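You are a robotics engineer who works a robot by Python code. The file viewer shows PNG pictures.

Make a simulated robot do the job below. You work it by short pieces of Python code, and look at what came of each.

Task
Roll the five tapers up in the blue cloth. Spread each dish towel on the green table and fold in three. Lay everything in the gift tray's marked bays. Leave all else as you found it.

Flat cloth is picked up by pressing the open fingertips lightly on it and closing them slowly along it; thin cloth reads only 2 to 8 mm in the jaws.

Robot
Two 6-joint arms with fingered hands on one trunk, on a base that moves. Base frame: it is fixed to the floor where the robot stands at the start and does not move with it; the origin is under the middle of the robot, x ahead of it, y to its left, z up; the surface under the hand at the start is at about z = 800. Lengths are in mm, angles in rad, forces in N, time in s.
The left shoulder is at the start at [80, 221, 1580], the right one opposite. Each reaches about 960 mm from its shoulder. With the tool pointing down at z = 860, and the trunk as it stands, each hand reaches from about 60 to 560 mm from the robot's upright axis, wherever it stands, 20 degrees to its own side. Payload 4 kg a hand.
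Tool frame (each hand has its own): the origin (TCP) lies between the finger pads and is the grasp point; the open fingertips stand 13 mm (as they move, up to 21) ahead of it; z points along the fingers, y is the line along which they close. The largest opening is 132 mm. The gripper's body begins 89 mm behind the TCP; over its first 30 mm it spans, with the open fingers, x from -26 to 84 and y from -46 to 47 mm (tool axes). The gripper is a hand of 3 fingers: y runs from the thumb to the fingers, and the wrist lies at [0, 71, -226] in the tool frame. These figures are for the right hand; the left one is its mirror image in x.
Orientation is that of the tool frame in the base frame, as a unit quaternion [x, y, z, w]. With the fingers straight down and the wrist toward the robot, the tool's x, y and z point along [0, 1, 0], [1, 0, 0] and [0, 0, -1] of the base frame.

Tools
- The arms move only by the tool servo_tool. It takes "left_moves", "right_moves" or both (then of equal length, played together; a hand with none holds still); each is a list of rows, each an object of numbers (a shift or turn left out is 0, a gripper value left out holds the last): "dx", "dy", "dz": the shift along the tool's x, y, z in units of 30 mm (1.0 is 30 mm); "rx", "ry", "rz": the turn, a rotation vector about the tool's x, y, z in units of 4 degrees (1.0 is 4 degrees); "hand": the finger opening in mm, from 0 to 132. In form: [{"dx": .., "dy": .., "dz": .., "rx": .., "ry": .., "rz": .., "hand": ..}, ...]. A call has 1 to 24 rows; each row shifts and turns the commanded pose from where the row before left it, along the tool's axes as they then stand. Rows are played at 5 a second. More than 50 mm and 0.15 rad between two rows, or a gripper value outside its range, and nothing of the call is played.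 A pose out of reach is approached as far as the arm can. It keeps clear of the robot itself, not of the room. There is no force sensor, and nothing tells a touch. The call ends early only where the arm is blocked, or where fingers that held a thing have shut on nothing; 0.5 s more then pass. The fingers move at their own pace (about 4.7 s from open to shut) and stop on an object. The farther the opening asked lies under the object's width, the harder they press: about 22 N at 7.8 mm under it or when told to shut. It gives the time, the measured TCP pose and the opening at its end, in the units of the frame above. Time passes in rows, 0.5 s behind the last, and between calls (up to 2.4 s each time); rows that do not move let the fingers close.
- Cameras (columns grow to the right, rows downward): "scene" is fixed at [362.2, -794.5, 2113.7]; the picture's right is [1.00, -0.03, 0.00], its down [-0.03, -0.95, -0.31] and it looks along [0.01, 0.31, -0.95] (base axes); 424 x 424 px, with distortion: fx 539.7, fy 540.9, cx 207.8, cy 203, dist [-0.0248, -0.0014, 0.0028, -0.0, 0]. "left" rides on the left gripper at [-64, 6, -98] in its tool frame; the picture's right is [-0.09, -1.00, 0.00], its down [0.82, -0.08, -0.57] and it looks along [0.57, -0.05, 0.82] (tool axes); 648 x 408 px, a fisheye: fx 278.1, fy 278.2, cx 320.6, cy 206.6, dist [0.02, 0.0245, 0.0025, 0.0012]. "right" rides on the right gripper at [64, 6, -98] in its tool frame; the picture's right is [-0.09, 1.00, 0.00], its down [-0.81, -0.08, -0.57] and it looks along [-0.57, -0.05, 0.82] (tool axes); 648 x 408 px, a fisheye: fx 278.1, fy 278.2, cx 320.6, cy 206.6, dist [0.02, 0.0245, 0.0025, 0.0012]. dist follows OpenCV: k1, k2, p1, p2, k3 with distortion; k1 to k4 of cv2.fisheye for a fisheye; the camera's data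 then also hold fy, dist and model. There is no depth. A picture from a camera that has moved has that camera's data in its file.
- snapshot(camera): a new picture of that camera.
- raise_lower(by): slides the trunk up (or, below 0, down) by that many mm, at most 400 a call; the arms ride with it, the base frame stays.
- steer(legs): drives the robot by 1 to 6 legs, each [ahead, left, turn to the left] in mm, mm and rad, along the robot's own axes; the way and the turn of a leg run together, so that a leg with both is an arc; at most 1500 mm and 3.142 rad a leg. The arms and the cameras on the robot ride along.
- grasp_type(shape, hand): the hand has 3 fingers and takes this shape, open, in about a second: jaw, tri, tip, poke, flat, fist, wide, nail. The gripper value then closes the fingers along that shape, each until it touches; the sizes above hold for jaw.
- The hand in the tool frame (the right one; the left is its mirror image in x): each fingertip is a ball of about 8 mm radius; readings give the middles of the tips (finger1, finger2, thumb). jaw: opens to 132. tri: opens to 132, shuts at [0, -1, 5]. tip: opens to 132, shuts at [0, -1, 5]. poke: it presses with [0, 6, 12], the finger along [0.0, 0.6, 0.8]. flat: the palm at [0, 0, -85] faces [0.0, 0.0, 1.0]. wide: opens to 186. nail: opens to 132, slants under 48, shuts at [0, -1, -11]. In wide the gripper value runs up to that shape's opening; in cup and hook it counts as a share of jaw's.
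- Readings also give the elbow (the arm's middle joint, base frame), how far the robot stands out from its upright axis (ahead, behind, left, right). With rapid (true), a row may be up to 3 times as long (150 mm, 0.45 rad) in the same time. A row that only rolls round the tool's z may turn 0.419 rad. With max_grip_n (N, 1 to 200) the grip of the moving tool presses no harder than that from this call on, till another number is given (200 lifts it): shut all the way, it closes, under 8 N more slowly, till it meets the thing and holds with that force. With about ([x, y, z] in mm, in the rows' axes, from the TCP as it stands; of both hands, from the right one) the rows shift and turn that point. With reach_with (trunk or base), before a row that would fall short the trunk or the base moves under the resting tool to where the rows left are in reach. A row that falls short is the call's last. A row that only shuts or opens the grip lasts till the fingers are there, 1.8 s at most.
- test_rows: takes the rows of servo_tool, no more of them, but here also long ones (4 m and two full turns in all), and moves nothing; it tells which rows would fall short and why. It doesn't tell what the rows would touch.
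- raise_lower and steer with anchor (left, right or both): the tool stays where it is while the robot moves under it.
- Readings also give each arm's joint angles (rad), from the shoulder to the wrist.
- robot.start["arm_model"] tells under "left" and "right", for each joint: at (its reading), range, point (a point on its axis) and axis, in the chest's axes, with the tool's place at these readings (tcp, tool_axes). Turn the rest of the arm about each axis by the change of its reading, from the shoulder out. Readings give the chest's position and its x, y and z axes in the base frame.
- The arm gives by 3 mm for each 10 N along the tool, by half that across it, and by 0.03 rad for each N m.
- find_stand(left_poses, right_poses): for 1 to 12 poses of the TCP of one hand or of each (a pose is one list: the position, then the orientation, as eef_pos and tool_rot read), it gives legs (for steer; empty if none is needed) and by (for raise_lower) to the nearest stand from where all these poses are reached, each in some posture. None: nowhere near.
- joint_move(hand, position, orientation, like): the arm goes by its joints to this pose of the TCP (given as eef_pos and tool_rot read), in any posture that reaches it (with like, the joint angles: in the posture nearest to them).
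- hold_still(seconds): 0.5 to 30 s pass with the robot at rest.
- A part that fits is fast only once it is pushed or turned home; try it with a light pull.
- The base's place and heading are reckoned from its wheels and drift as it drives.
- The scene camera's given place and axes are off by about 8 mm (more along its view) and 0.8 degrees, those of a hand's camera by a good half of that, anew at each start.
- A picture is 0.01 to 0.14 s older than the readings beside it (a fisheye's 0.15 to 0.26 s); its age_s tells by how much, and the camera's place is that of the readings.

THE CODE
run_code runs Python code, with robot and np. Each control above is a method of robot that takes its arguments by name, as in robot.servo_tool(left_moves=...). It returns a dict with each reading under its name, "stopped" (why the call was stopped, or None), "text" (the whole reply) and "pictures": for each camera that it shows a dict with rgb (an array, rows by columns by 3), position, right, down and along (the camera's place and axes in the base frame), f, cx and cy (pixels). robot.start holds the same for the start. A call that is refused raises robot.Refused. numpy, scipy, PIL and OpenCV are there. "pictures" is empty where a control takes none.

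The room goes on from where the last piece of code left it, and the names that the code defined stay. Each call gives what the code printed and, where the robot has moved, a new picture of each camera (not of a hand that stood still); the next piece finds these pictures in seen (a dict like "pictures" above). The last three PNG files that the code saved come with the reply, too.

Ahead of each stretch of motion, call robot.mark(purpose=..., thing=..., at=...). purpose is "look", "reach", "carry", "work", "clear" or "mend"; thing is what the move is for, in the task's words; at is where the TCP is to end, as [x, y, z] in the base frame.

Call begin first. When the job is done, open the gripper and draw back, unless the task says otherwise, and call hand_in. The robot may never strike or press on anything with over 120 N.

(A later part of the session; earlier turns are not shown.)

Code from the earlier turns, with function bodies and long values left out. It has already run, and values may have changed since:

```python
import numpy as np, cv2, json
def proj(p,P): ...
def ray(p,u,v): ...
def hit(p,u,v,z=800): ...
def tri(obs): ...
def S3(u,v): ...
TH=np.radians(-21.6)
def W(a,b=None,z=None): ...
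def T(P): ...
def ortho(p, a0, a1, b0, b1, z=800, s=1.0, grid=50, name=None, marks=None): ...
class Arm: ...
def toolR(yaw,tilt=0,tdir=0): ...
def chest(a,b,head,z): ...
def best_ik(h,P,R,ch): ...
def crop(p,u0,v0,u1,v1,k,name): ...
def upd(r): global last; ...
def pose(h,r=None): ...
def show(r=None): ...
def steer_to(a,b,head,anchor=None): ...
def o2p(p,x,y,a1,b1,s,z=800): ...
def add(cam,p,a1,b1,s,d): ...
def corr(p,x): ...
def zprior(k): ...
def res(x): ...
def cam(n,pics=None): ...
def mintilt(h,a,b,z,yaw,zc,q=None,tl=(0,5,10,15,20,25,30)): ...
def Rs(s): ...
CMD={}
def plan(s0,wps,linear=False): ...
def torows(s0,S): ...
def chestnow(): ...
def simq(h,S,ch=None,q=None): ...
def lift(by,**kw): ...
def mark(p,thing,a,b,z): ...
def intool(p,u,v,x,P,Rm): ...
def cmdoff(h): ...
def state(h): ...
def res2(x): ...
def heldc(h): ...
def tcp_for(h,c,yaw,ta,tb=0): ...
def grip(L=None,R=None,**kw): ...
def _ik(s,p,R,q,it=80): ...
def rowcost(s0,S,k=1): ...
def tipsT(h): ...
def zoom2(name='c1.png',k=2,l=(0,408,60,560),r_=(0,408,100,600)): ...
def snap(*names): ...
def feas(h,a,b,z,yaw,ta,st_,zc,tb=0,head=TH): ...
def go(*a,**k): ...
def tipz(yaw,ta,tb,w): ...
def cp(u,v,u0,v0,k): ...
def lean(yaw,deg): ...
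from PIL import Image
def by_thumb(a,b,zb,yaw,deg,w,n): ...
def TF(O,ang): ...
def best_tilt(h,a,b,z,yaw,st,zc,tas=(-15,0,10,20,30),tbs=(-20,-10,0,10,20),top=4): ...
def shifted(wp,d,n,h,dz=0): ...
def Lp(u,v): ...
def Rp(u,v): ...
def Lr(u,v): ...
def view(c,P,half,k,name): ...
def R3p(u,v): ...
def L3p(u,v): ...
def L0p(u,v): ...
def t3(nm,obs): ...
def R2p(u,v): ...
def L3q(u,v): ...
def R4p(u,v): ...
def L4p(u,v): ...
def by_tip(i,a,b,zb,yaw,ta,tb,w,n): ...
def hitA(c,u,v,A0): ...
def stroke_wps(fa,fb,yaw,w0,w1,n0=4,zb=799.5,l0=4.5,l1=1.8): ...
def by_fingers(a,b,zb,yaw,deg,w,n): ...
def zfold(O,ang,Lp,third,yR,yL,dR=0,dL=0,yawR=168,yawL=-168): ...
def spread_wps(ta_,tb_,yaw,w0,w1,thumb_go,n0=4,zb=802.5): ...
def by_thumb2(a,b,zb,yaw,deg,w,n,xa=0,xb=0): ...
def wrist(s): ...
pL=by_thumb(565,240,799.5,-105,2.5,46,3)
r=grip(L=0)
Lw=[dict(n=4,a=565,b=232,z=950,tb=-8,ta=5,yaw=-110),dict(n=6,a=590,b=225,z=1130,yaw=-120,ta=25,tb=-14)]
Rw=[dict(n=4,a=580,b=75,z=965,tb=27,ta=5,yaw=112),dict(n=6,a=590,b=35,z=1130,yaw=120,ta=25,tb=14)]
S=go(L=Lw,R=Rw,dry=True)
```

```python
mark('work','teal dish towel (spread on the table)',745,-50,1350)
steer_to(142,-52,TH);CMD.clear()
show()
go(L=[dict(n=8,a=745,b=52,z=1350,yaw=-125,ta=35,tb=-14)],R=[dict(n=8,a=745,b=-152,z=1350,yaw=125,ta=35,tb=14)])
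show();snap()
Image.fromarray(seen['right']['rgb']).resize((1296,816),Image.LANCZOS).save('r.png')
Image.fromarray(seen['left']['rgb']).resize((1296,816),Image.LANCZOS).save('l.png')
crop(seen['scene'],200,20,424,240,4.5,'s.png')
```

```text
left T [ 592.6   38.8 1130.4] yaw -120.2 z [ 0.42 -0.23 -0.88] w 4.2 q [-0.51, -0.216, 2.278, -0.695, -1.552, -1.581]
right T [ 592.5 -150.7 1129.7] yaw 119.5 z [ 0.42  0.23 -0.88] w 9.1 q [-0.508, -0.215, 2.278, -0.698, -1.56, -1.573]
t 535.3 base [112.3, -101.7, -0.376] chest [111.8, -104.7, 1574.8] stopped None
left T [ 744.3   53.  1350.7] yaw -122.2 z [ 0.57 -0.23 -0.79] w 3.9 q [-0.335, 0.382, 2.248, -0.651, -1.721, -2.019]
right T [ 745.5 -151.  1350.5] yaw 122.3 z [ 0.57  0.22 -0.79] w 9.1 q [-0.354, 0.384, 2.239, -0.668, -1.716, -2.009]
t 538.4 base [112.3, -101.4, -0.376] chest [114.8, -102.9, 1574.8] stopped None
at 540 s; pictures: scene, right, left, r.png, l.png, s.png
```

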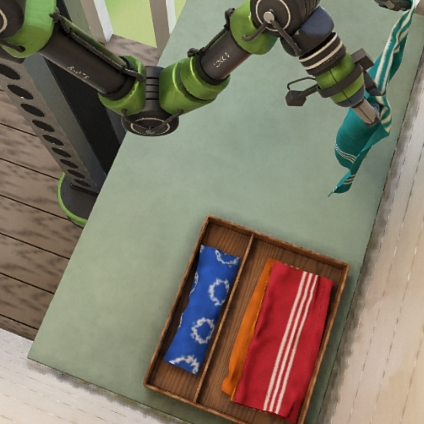

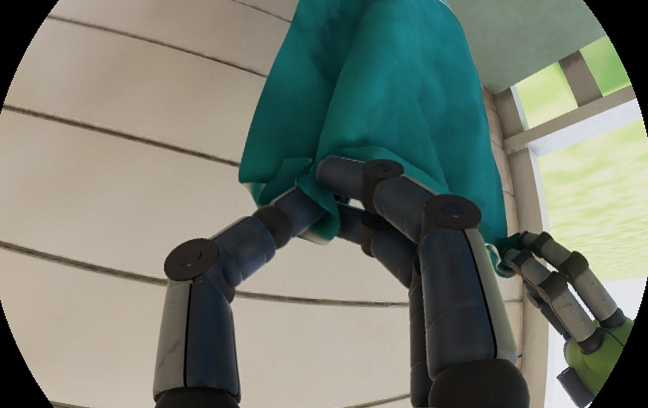

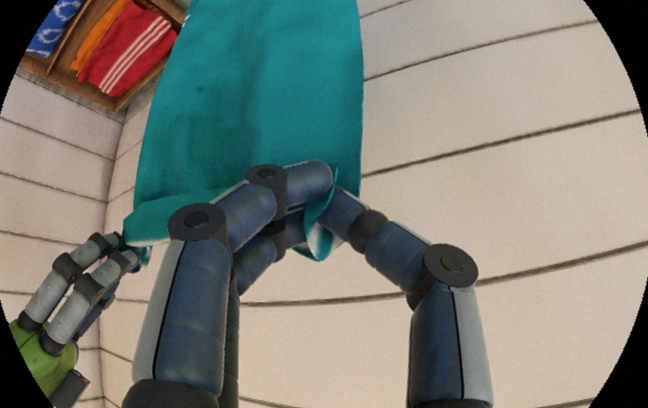

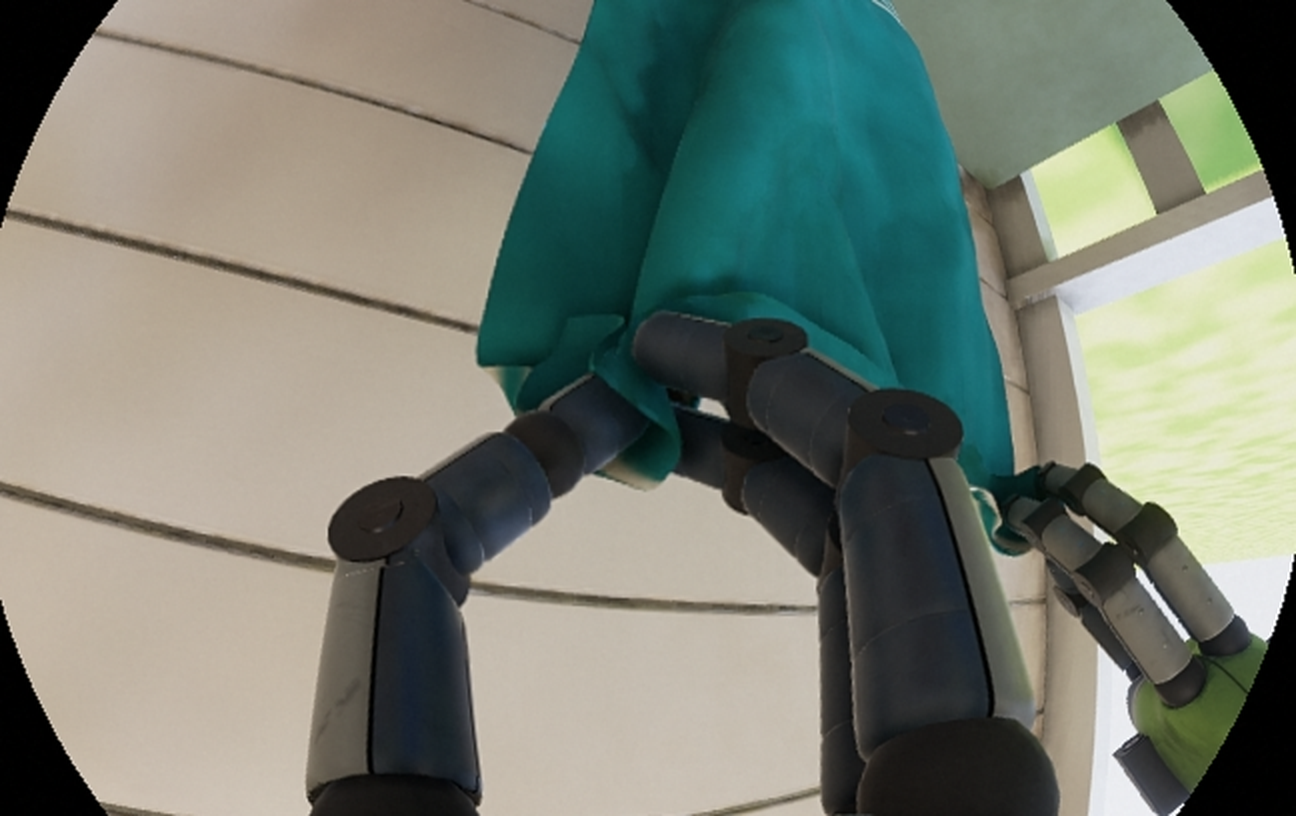

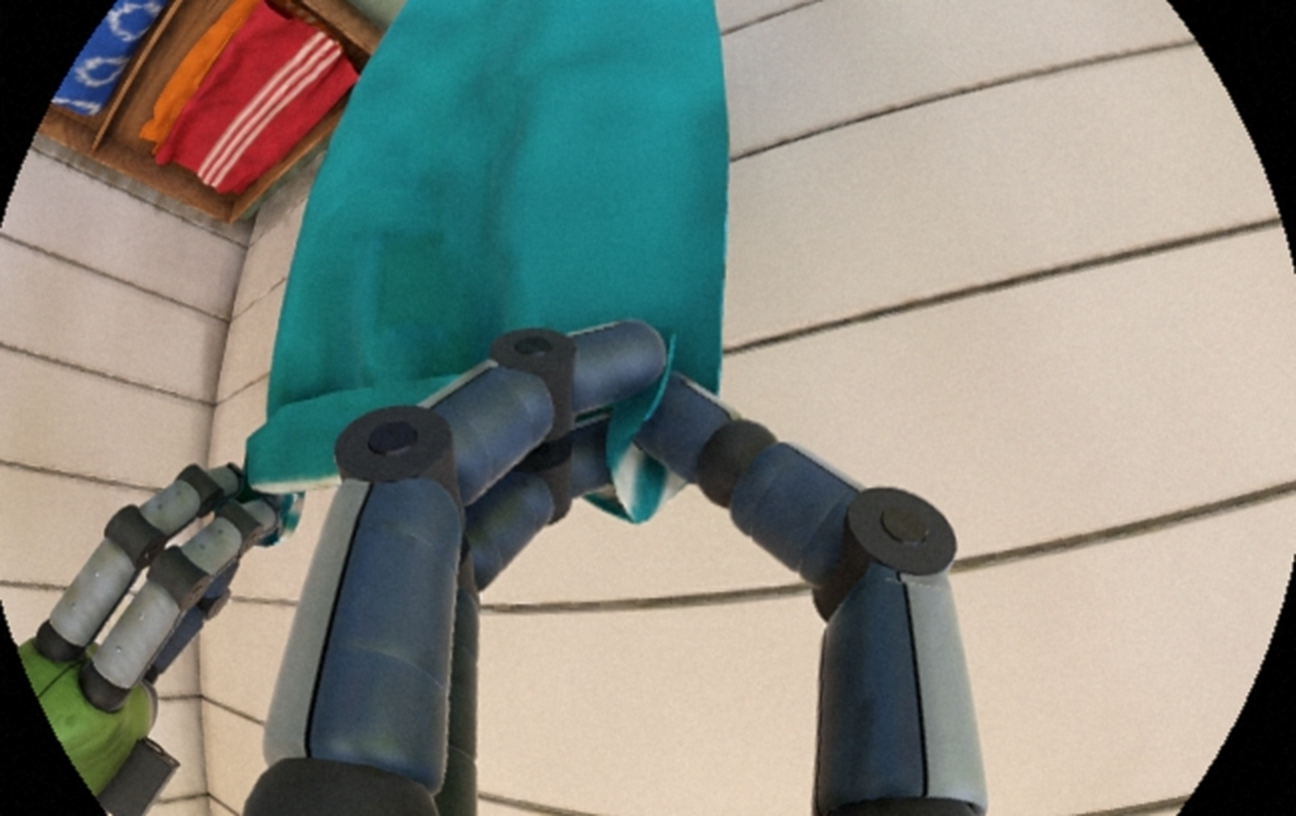

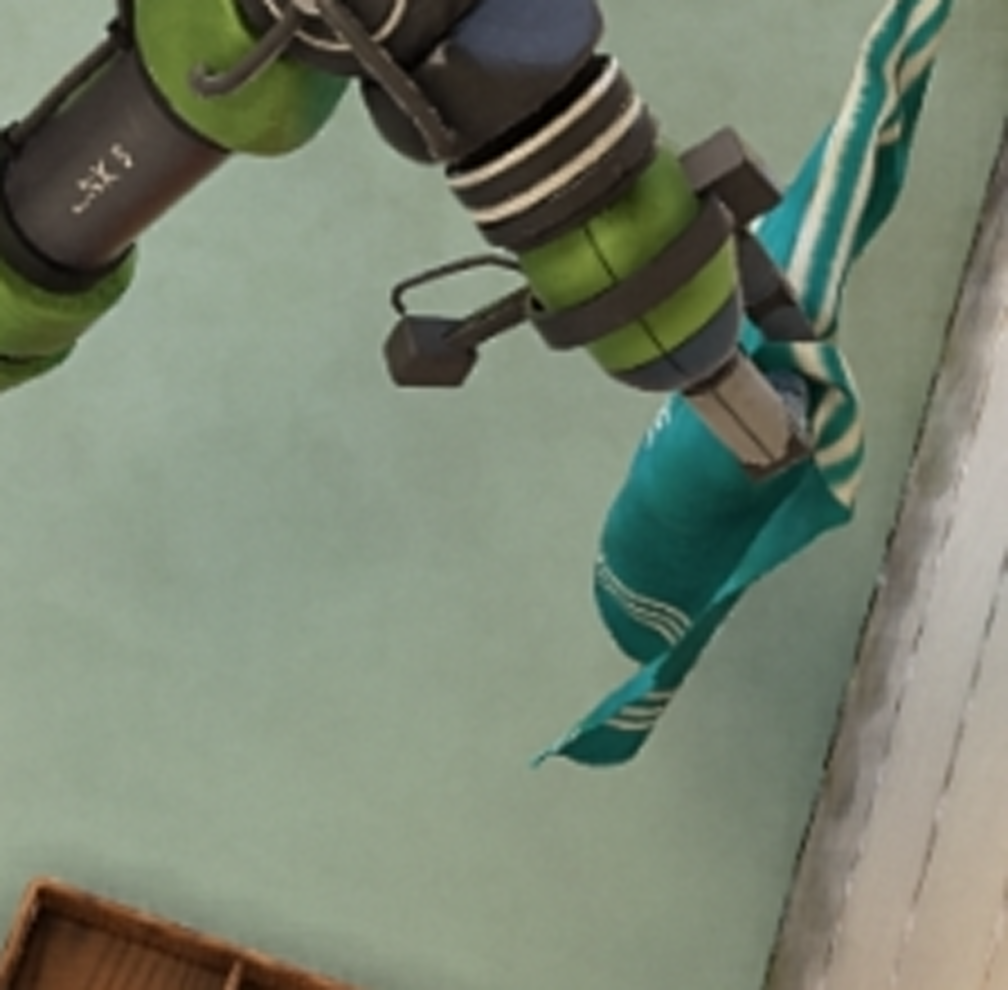

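```python
cs=cam('scene')
for z in (860,890,920):
    print(z,[T(hit(cs,200+u/4.5,20+v/4.5,z)).round()[:2].tolist() for u,v in[(535,765),(610,765),(640,755),(640,662),(600,620),(597,560)]])
for z in (1320,1350):
    print(z,[T(hit(cs,200+u/4.5,20+v/4.5,z)).round()[:2].tolist() for u,v in[(850,515),(860,430),(835,345),(800,280),(870,60)]])
snap('scene');crop(seen['scene'],280,0,424,210,5.5,'s.png')
print(tipsT('left'),tipsT('right'))
```

```text
860 [[749.0, -121.0], [788.0, -107.0], [802.0, -96.0], [787.0, -44.0], [760.0, -27.0], [749.0, 7.0]]
890 [[746.0, -132.0], [784.0, -119.0], [797.0, -108.0], [784.0, -57.0], [757.0, -41.0], [746.0, -8.0]]
920 [[744.0, -144.0], [780.0, -131.0], [793.0, -120.0], [780.0, -71.0], [754.0, -55.0], [743.0, -22.0]]
1320 [[787.0, -170.0], [782.0, -136.0], [765.0, -106.0], [747.0, -85.0], [749.0, 16.0]]
1350 [[781.0, -186.0], [776.0, -154.0], [760.0, -125.0], [743.0, -104.0], [745.0, -7.0]]
[[ 735.11802894   54.5650934  1340.69439541]
 [ 750.81089006   41.00979217 1354.89643463]
 [ 746.14410971   57.0861035  1351.26416603]] [[ 735.53051063 -149.80267879 1340.43813546]
 [ 751.72890291 -139.69014365 1355.64927352]
 [ 749.40963603 -155.98762179 1352.13456048]]
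at 543 s; pictures: s.png
```

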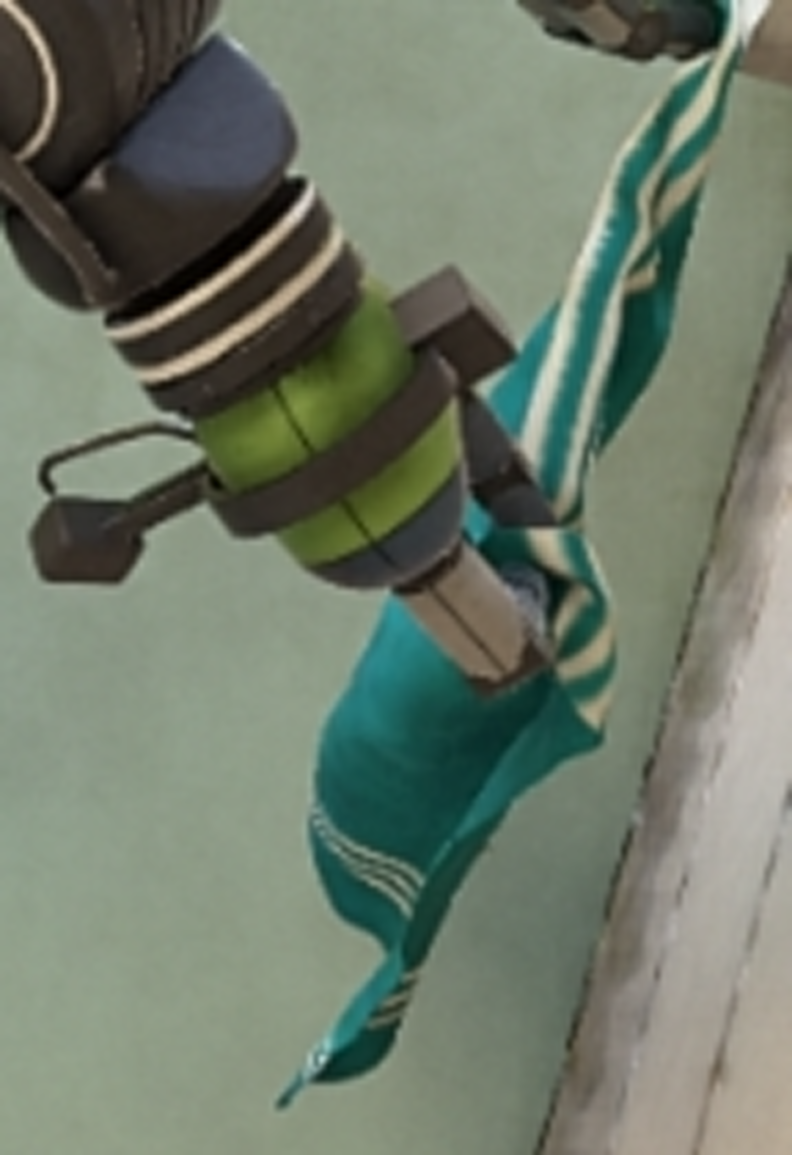

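```python
def lay(b,s):
    return [dict(n=3,a=822,b=b,z=1318,yaw=s*125,ta=35,tb=s*14),dict(n=2,a=805,z=1288),dict(n=7,a=620,z=1104,ta=20,yaw=s*120),dict(n=8,a=415,z=896,ta=2,yaw=s*115,tb=s*10),dict(n=2,a=372,z=848),dict(n=2,a=343,z=823,ta=0,tb=s*8)]
Lw=lay(52,-1);Rw=lay(-152,1)
S=go(L=Lw,R=Rw,dry=True)
print([np.linalg.norm(wrist(S['left'][i])-wrist(S['right'][i])).round() for i in range(len(S['left']))])
```

```text
left n 24 ikerr 0.0 at [] qmin [-1.01 -0.46  1.63 -0.63 -1.66 -1.99] qmax [-0.28  0.46  2.15 -0.5  -1.46 -0.85] dq 0.12
right n 24 ikerr 0.0 at [] qmin [-1.02 -0.45  1.62 -0.64 -1.66 -1.98] qmax [-0.28  0.46  2.15 -0.5  -1.46 -0.84] dq 0.12
every row is in reach

[np.float64(187.0), np.float64(188.0), np.float64(188.0), np.float64(188.0), np.float64(188.0), np.float64(188.0), np.float64(188.0), np.float64(188.0), np.float64(188.0), np.float64(189.0), np.float64(189.0), np.float64(189.0), np.float64(188.0), np.float64(184.0), np.float64(179.0), np.float64(173.0), np.float64(166.0), np.float64(161.0), np.float64(157.0), np.float64(156.0), np.float64(156.0), np.float64(156.0), np.float64(148.0), np.float64(139.0)]
at 543 s; pictures: scene
```

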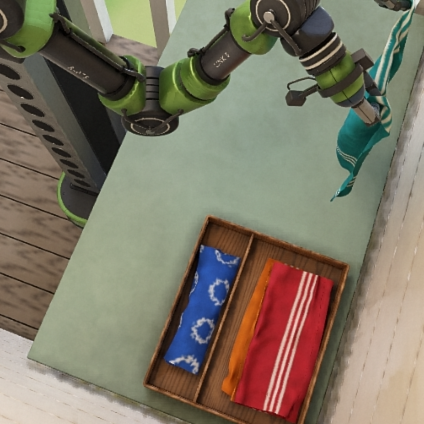

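```python
def lay(b,s):
    return [dict(n=3,a=822,b=b,z=1318,yaw=s*125,ta=35,tb=s*14),dict(n=2,a=805,z=1288),dict(n=7,a=620,z=1104,ta=20,yaw=s*120),dict(n=8,a=415,z=896,ta=2,yaw=s*118,tb=s*13),dict(n=2,a=372,z=848),dict(n=2,a=343,z=824,ta=0)]
Lw=lay(52,-1);Rw=lay(-152,1)
mark('work','teal dish towel (spread on the table)',343,-50,824)
go(L=Lw,R=Rw)
show();snap()
Image.fromarray(seen['right']['rgb']).resize((1296,816),Image.LANCZOS).save('r.png')
Image.fromarray(seen['left']['rgb']).resize((1296,816),Image.LANCZOS).save('l.png')
ortho(cam('scene'),250,900,-300,250,z=803,s=1.5,name='s.png');
```

```text
left T [344.   51.1 823.1] yaw -118.6 z [ 0.01 -0.23 -0.97] w 3.9 q [-0.958, -0.496, 1.66, -0.503, -1.347, -0.902]
right T [ 342.2 -150.8  826.3] yaw 118.6 z [-0.01  0.23 -0.97] w 9.1 q [-0.974, -0.485, 1.667, -0.483, -1.374, -0.908]
t 549.2 base [112.3, -101.4, -0.376] chest [111.5, -101.5, 1574.8] stopped None
at 549 s; pictures: scene, right, left, r.png, l.png, s.png
```

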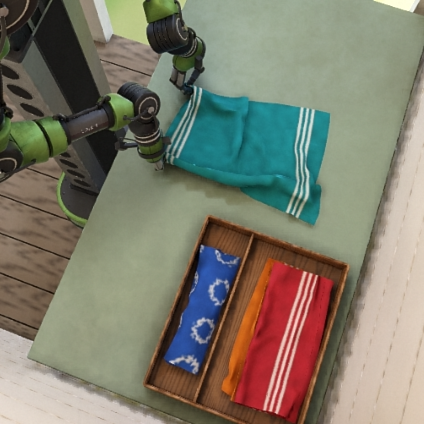

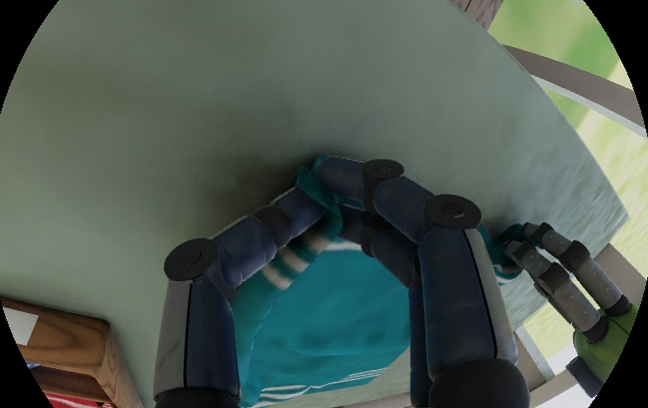

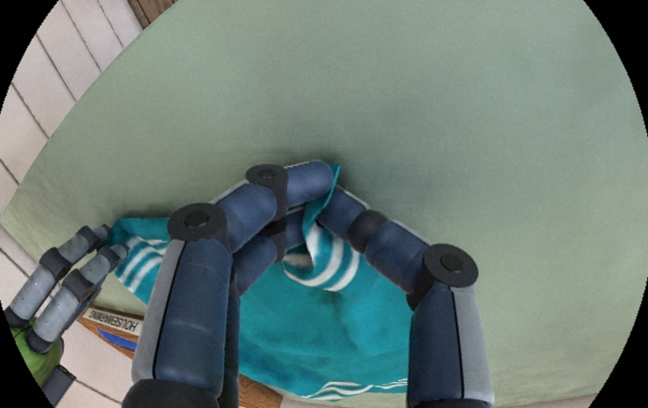

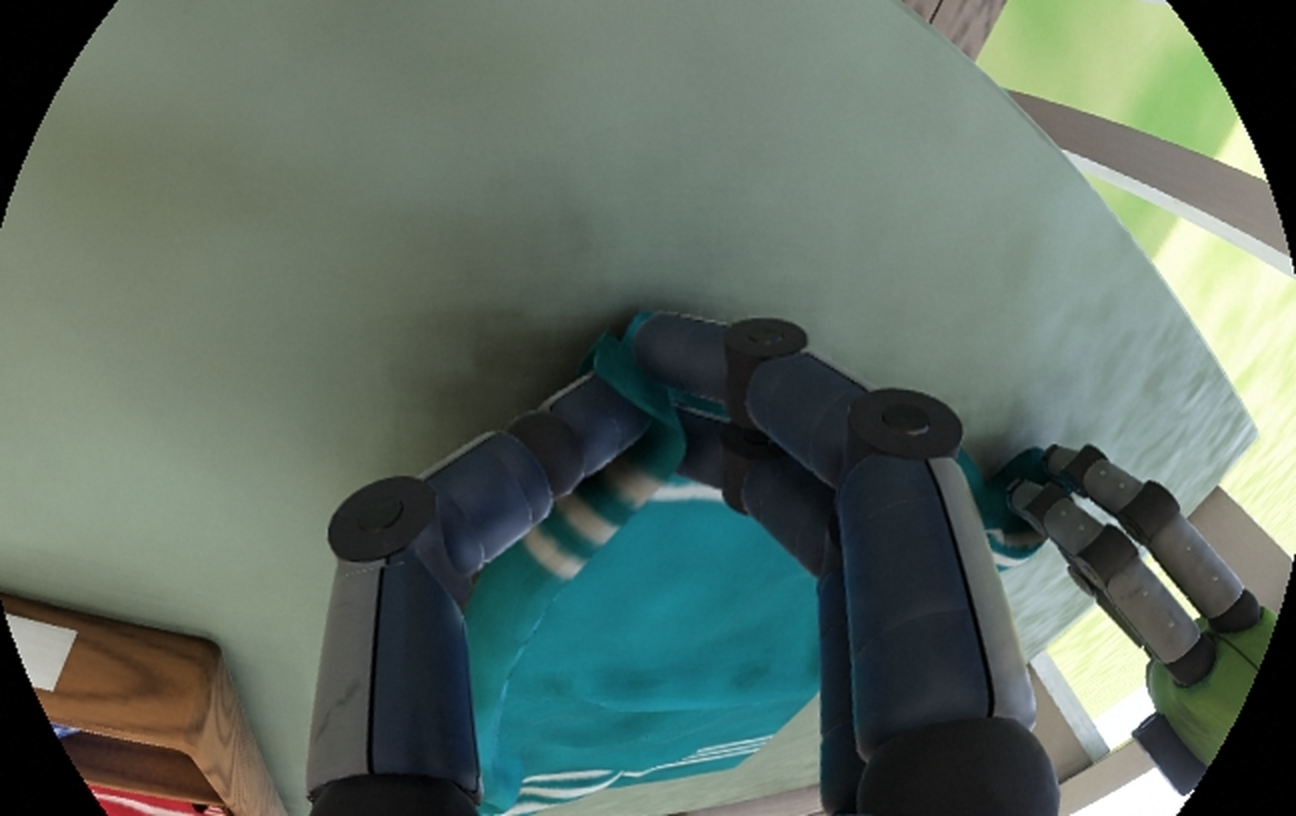

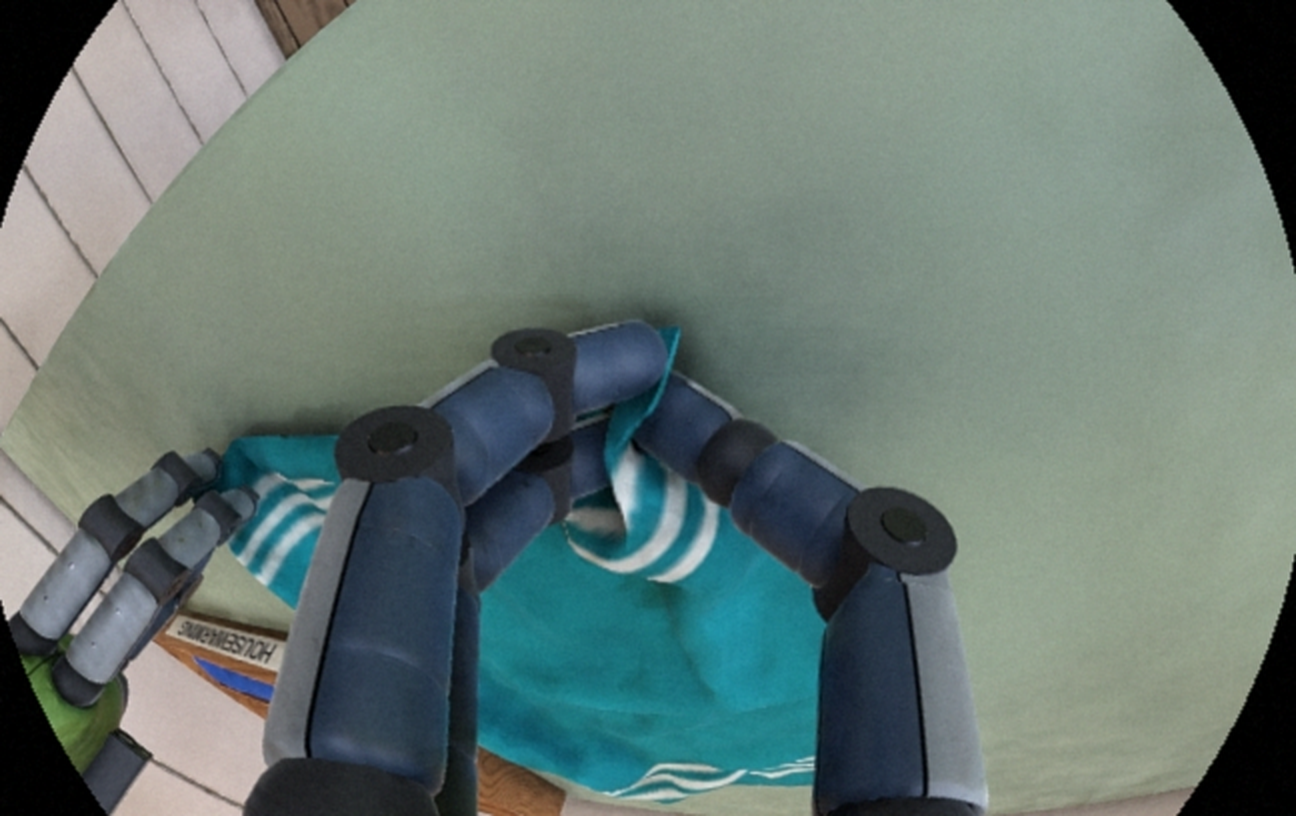

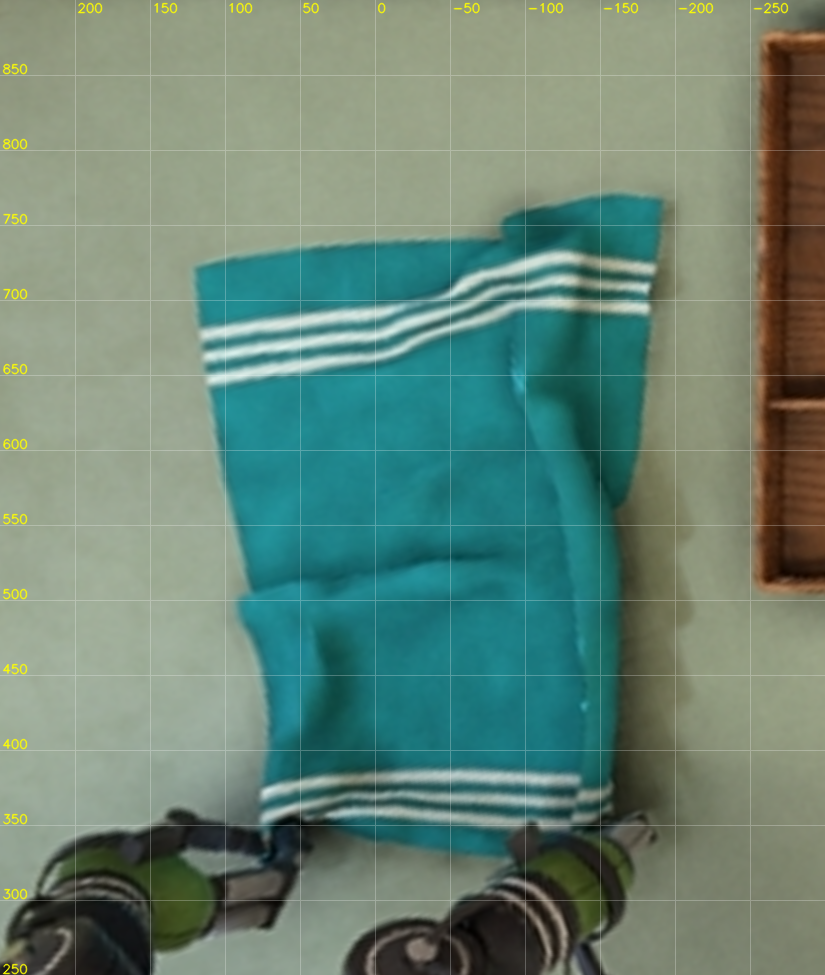

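```python
crop(seen['right'],230,130,400,300,6,'r.png')
crop(seen['left'],230,130,400,300,6,'l.png')
crop(seen['scene'],140,60,350,240,5.5,'s.png')
print(tipsT('left'),tipsT('right'))
```

```text
[[332.19146011  52.25083787 820.1053194 ]
 [353.21437321  41.41184472 822.7498141 ]
 [345.9354473   55.24803756 821.22764287]] [[ 328.18425563 -149.03233188  824.29557173]
 [ 350.72418582 -139.95886941  826.67334917]
 [ 346.00174365 -156.05357842  825.25953099]]
at 549 s; pictures: r.png, l.png, s.png
```

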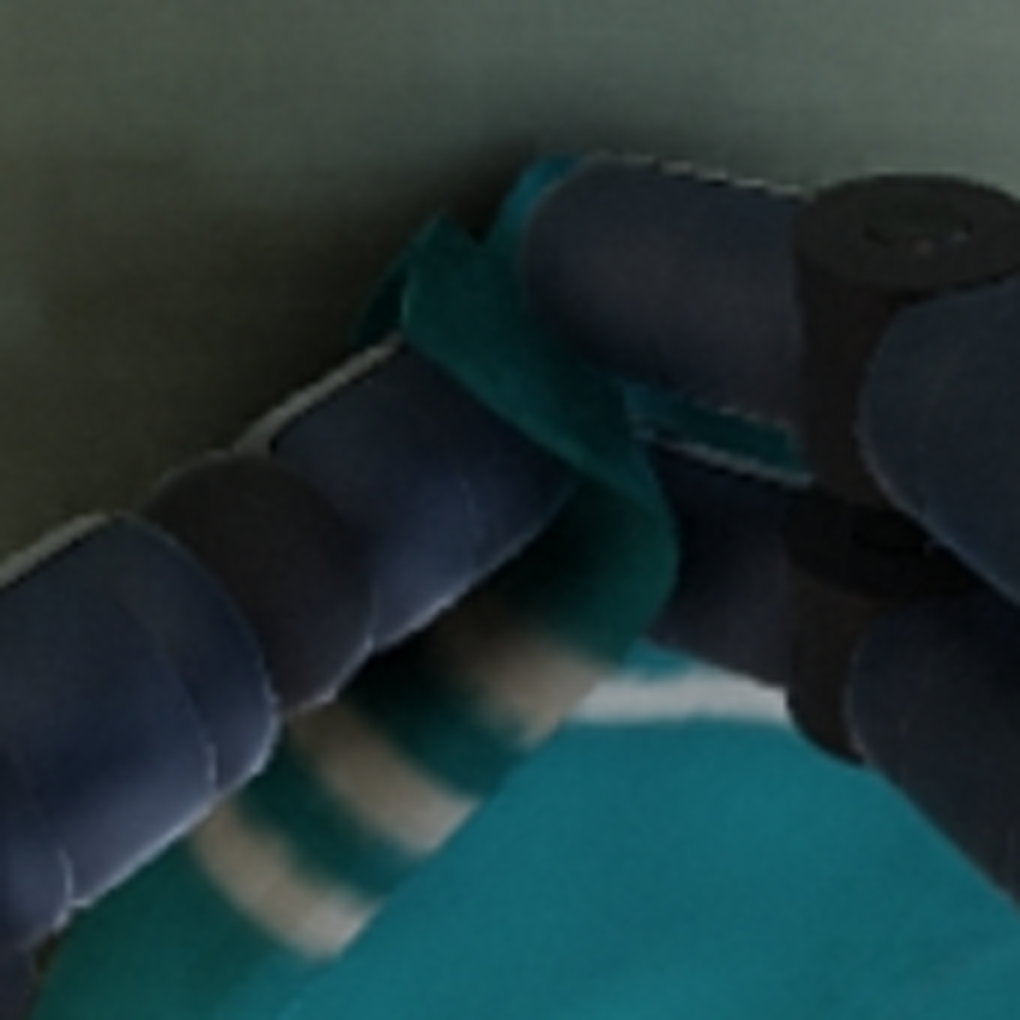

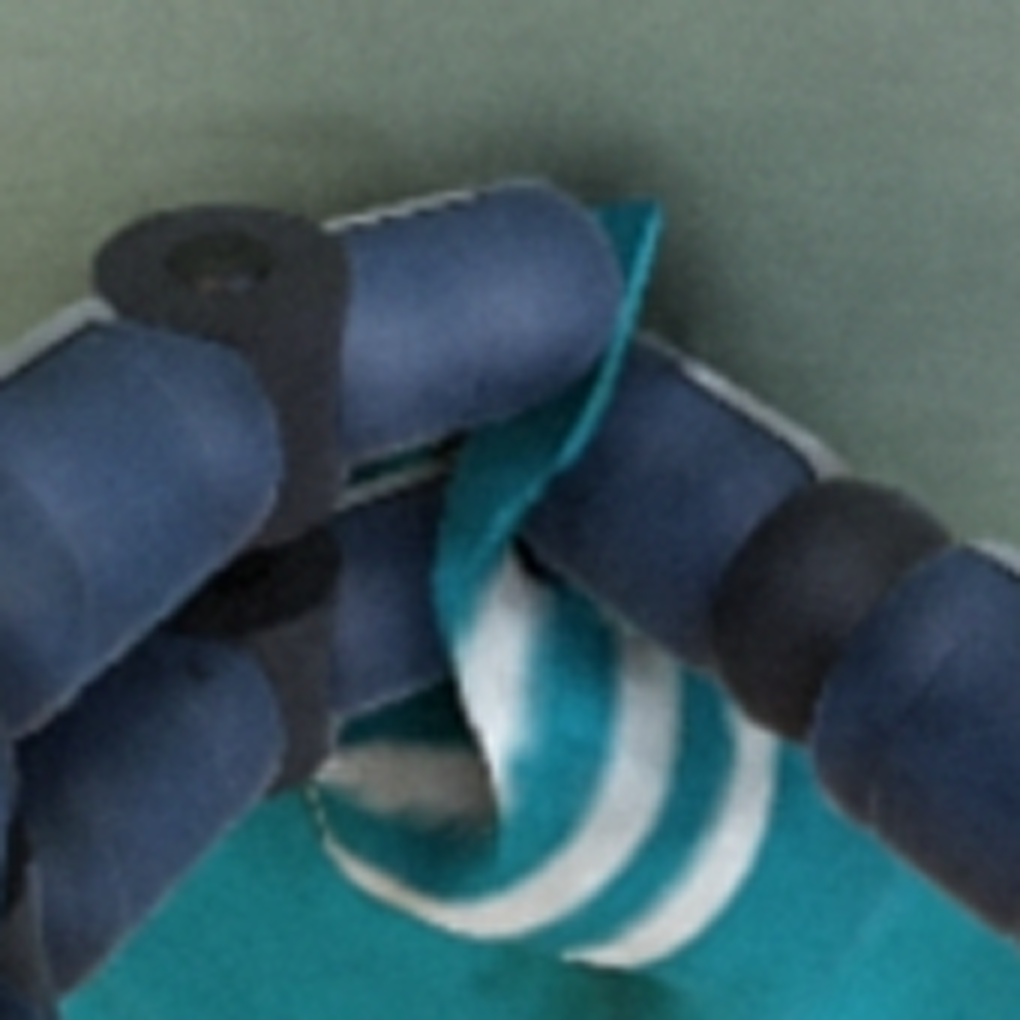

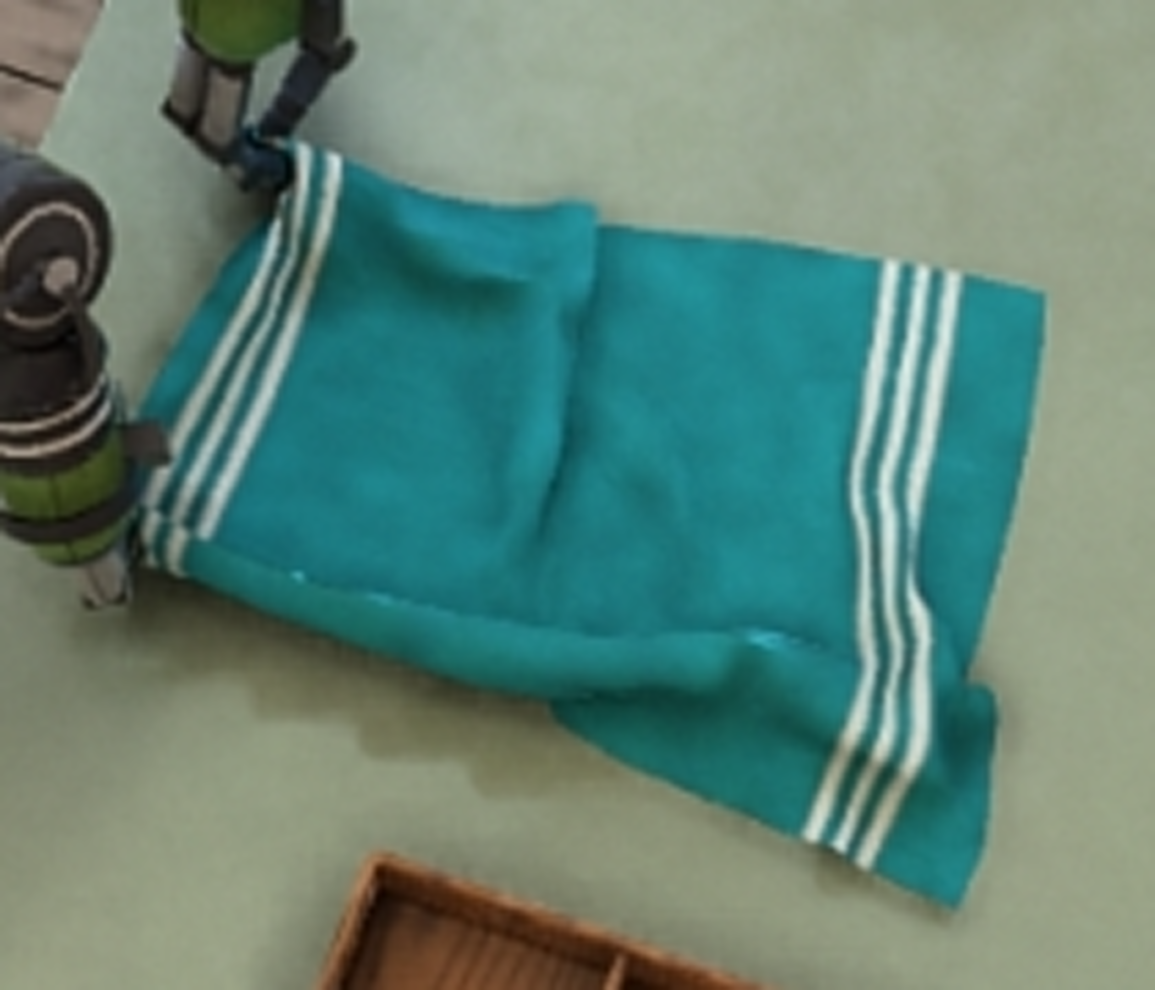

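```python
w0=by_thumb(346,-146,800.3,108,16,9,3);w0['h']=0
w1=by_thumb(339,-178,800.3,108,16,40,7)
mark('work','teal dish towel (smooth out)',w1['a'],w1['b'],w1['z'])
S=go(R=[w0,w1],dry=True)
print([np.linalg.norm(wrist(state('left'))-wrist(S['right'][i])).round() for i in range(len(S['right']))])
go(R=[w0,w1])
show();snap()
crop(seen['right'],170,80,480,350,3.8,'r.png')
crop(seen['scene'],140,60,350,240,5.5,'s.png');print(tipsT('right'))
```

```text
right n 10 ikerr 0.0 at [] qmin [-0.92 -0.46  1.59 -0.44 -1.42 -0.94] qmax [-0.84 -0.41  1.64 -0.36 -1.38 -0.93] dq 0.06
every row is in reach

[np.float64(179.0), np.float64(176.0), np.float64(175.0), np.float64(175.0), np.float64(177.0), np.float64(180.0), np.float64(183.0), np.float64(187.0), np.float64(189.0), np.float64(191.0)]
left T [344.1  51.4 823. ] yaw -118.6 z [ 0.01 -0.23 -0.97] w 3.9 q [-0.958, -0.494, 1.66, -0.503, -1.347, -0.902]
right T [ 333.6 -151.3  824.3] yaw 108.3 z [-0.08  0.26 -0.96] w 40.6 q [-0.867, -0.468, 1.658, -0.367, -1.424, -0.92]
t 551.7 base [112.4, -101.5, -0.376] chest [111.7, -100.8, 1574.9] stopped None
[[ 313.01685779 -127.70396504  826.47546716]
 [ 336.1095334  -120.12356374  825.94081847]
 [ 342.67135801 -178.19068328  811.36679753]]
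at 552 s; pictures: scene, right, r.png, s.png
```

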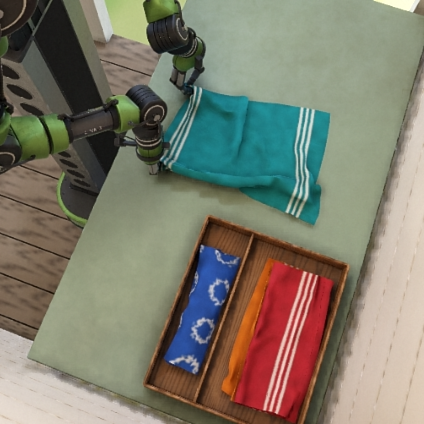

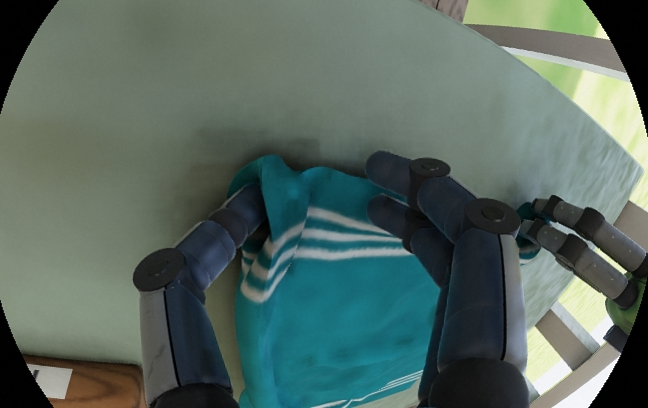

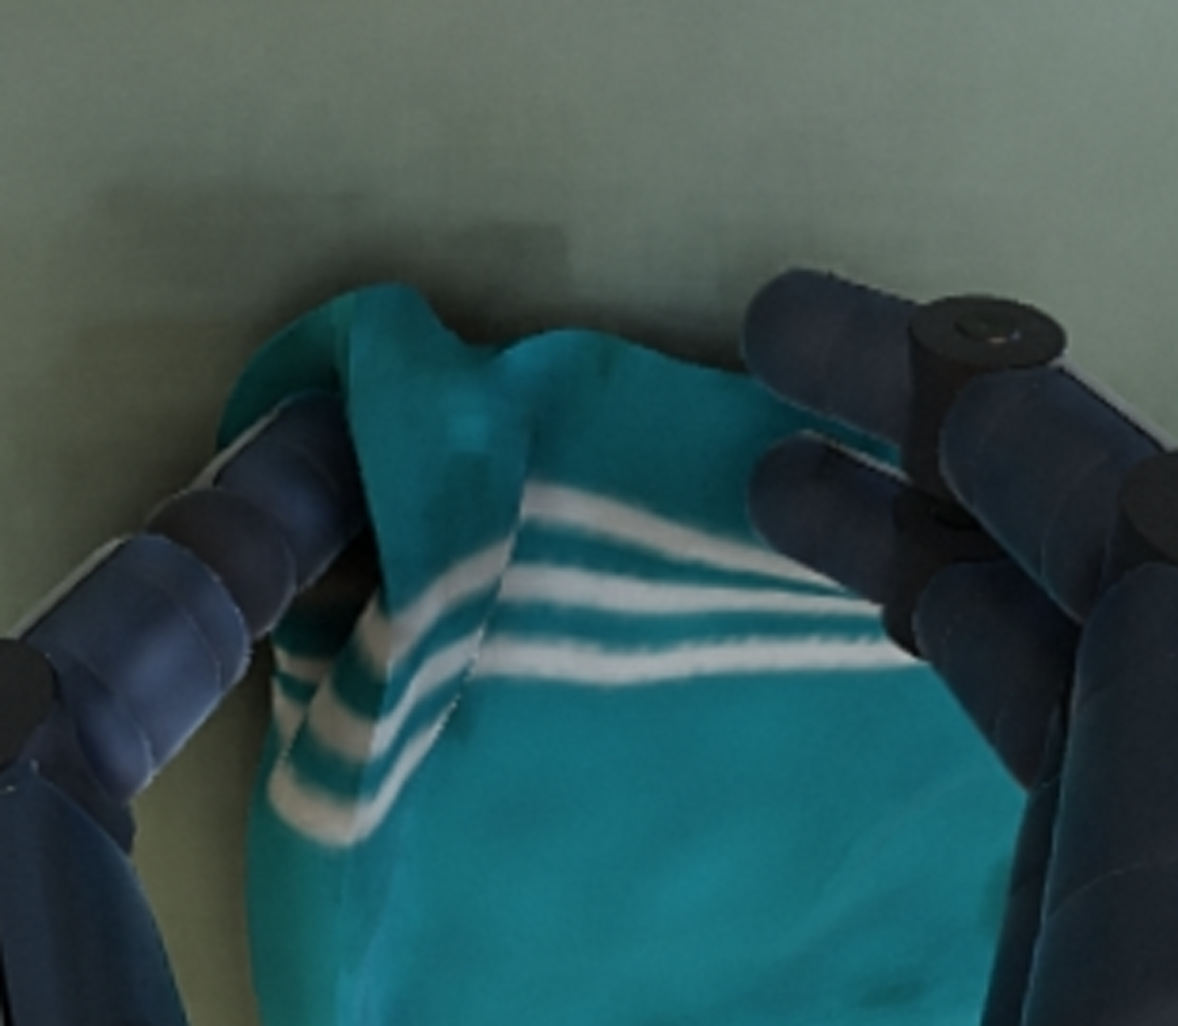

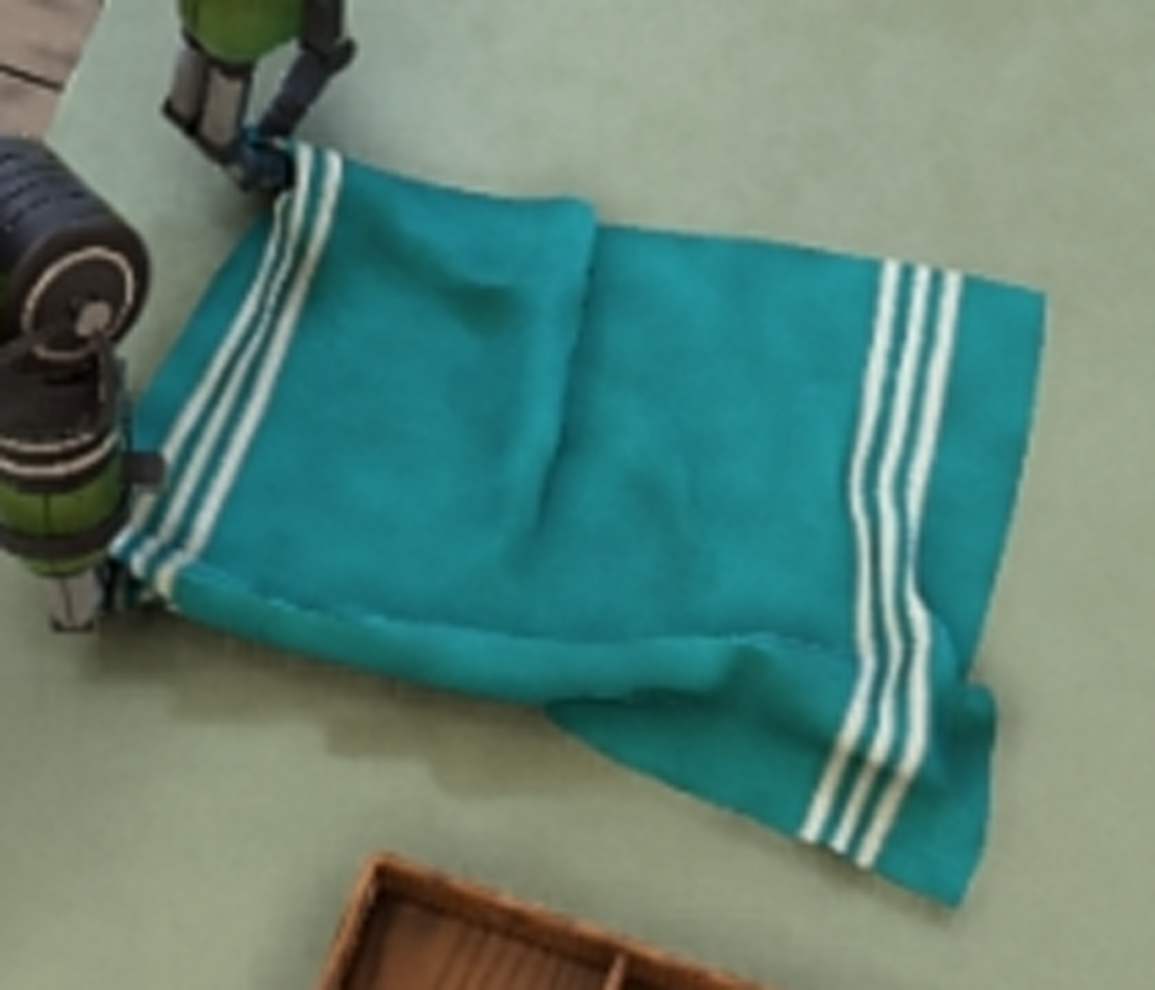

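```python
w1=by_thumb(326,-226,800.0,108,16,40,6)
mark('work','teal dish towel (smooth out)',w1['a'],w1['b'],w1['z'])
go(R=[w1])
show();snap()
crop(seen['right'],170,80,480,350,3.8,'r.png')
crop(seen['left'],170,80,480,350,3.8,'l.png')
crop(seen['scene'],130,60,350,240,5.5,'s.png');print(tipsT('right'))
```

```text
left T [343.7  51.3 823.2] yaw -118.6 z [ 0.01 -0.23 -0.97] w 3.9 q [-0.958, -0.494, 1.66, -0.503, -1.347, -0.904]
right T [ 318.9 -199.4  822.6] yaw 107.5 z [-0.08  0.27 -0.96] w 41.6 q [-0.684, -0.565, 1.7, -0.398, -1.316, -1.056]
t 553.6 base [112.3, -101.4, -0.376] chest [111.2, -100.8, 1574.8] stopped None
[[ 298.57625149 -175.59379278  825.15944967]
 [ 321.74460396 -168.26452513  824.43193389]
 [ 326.65817308 -224.93493471  811.91907987]]
at 554 s; pictures: scene, right, r.png, l.png, s.png
```

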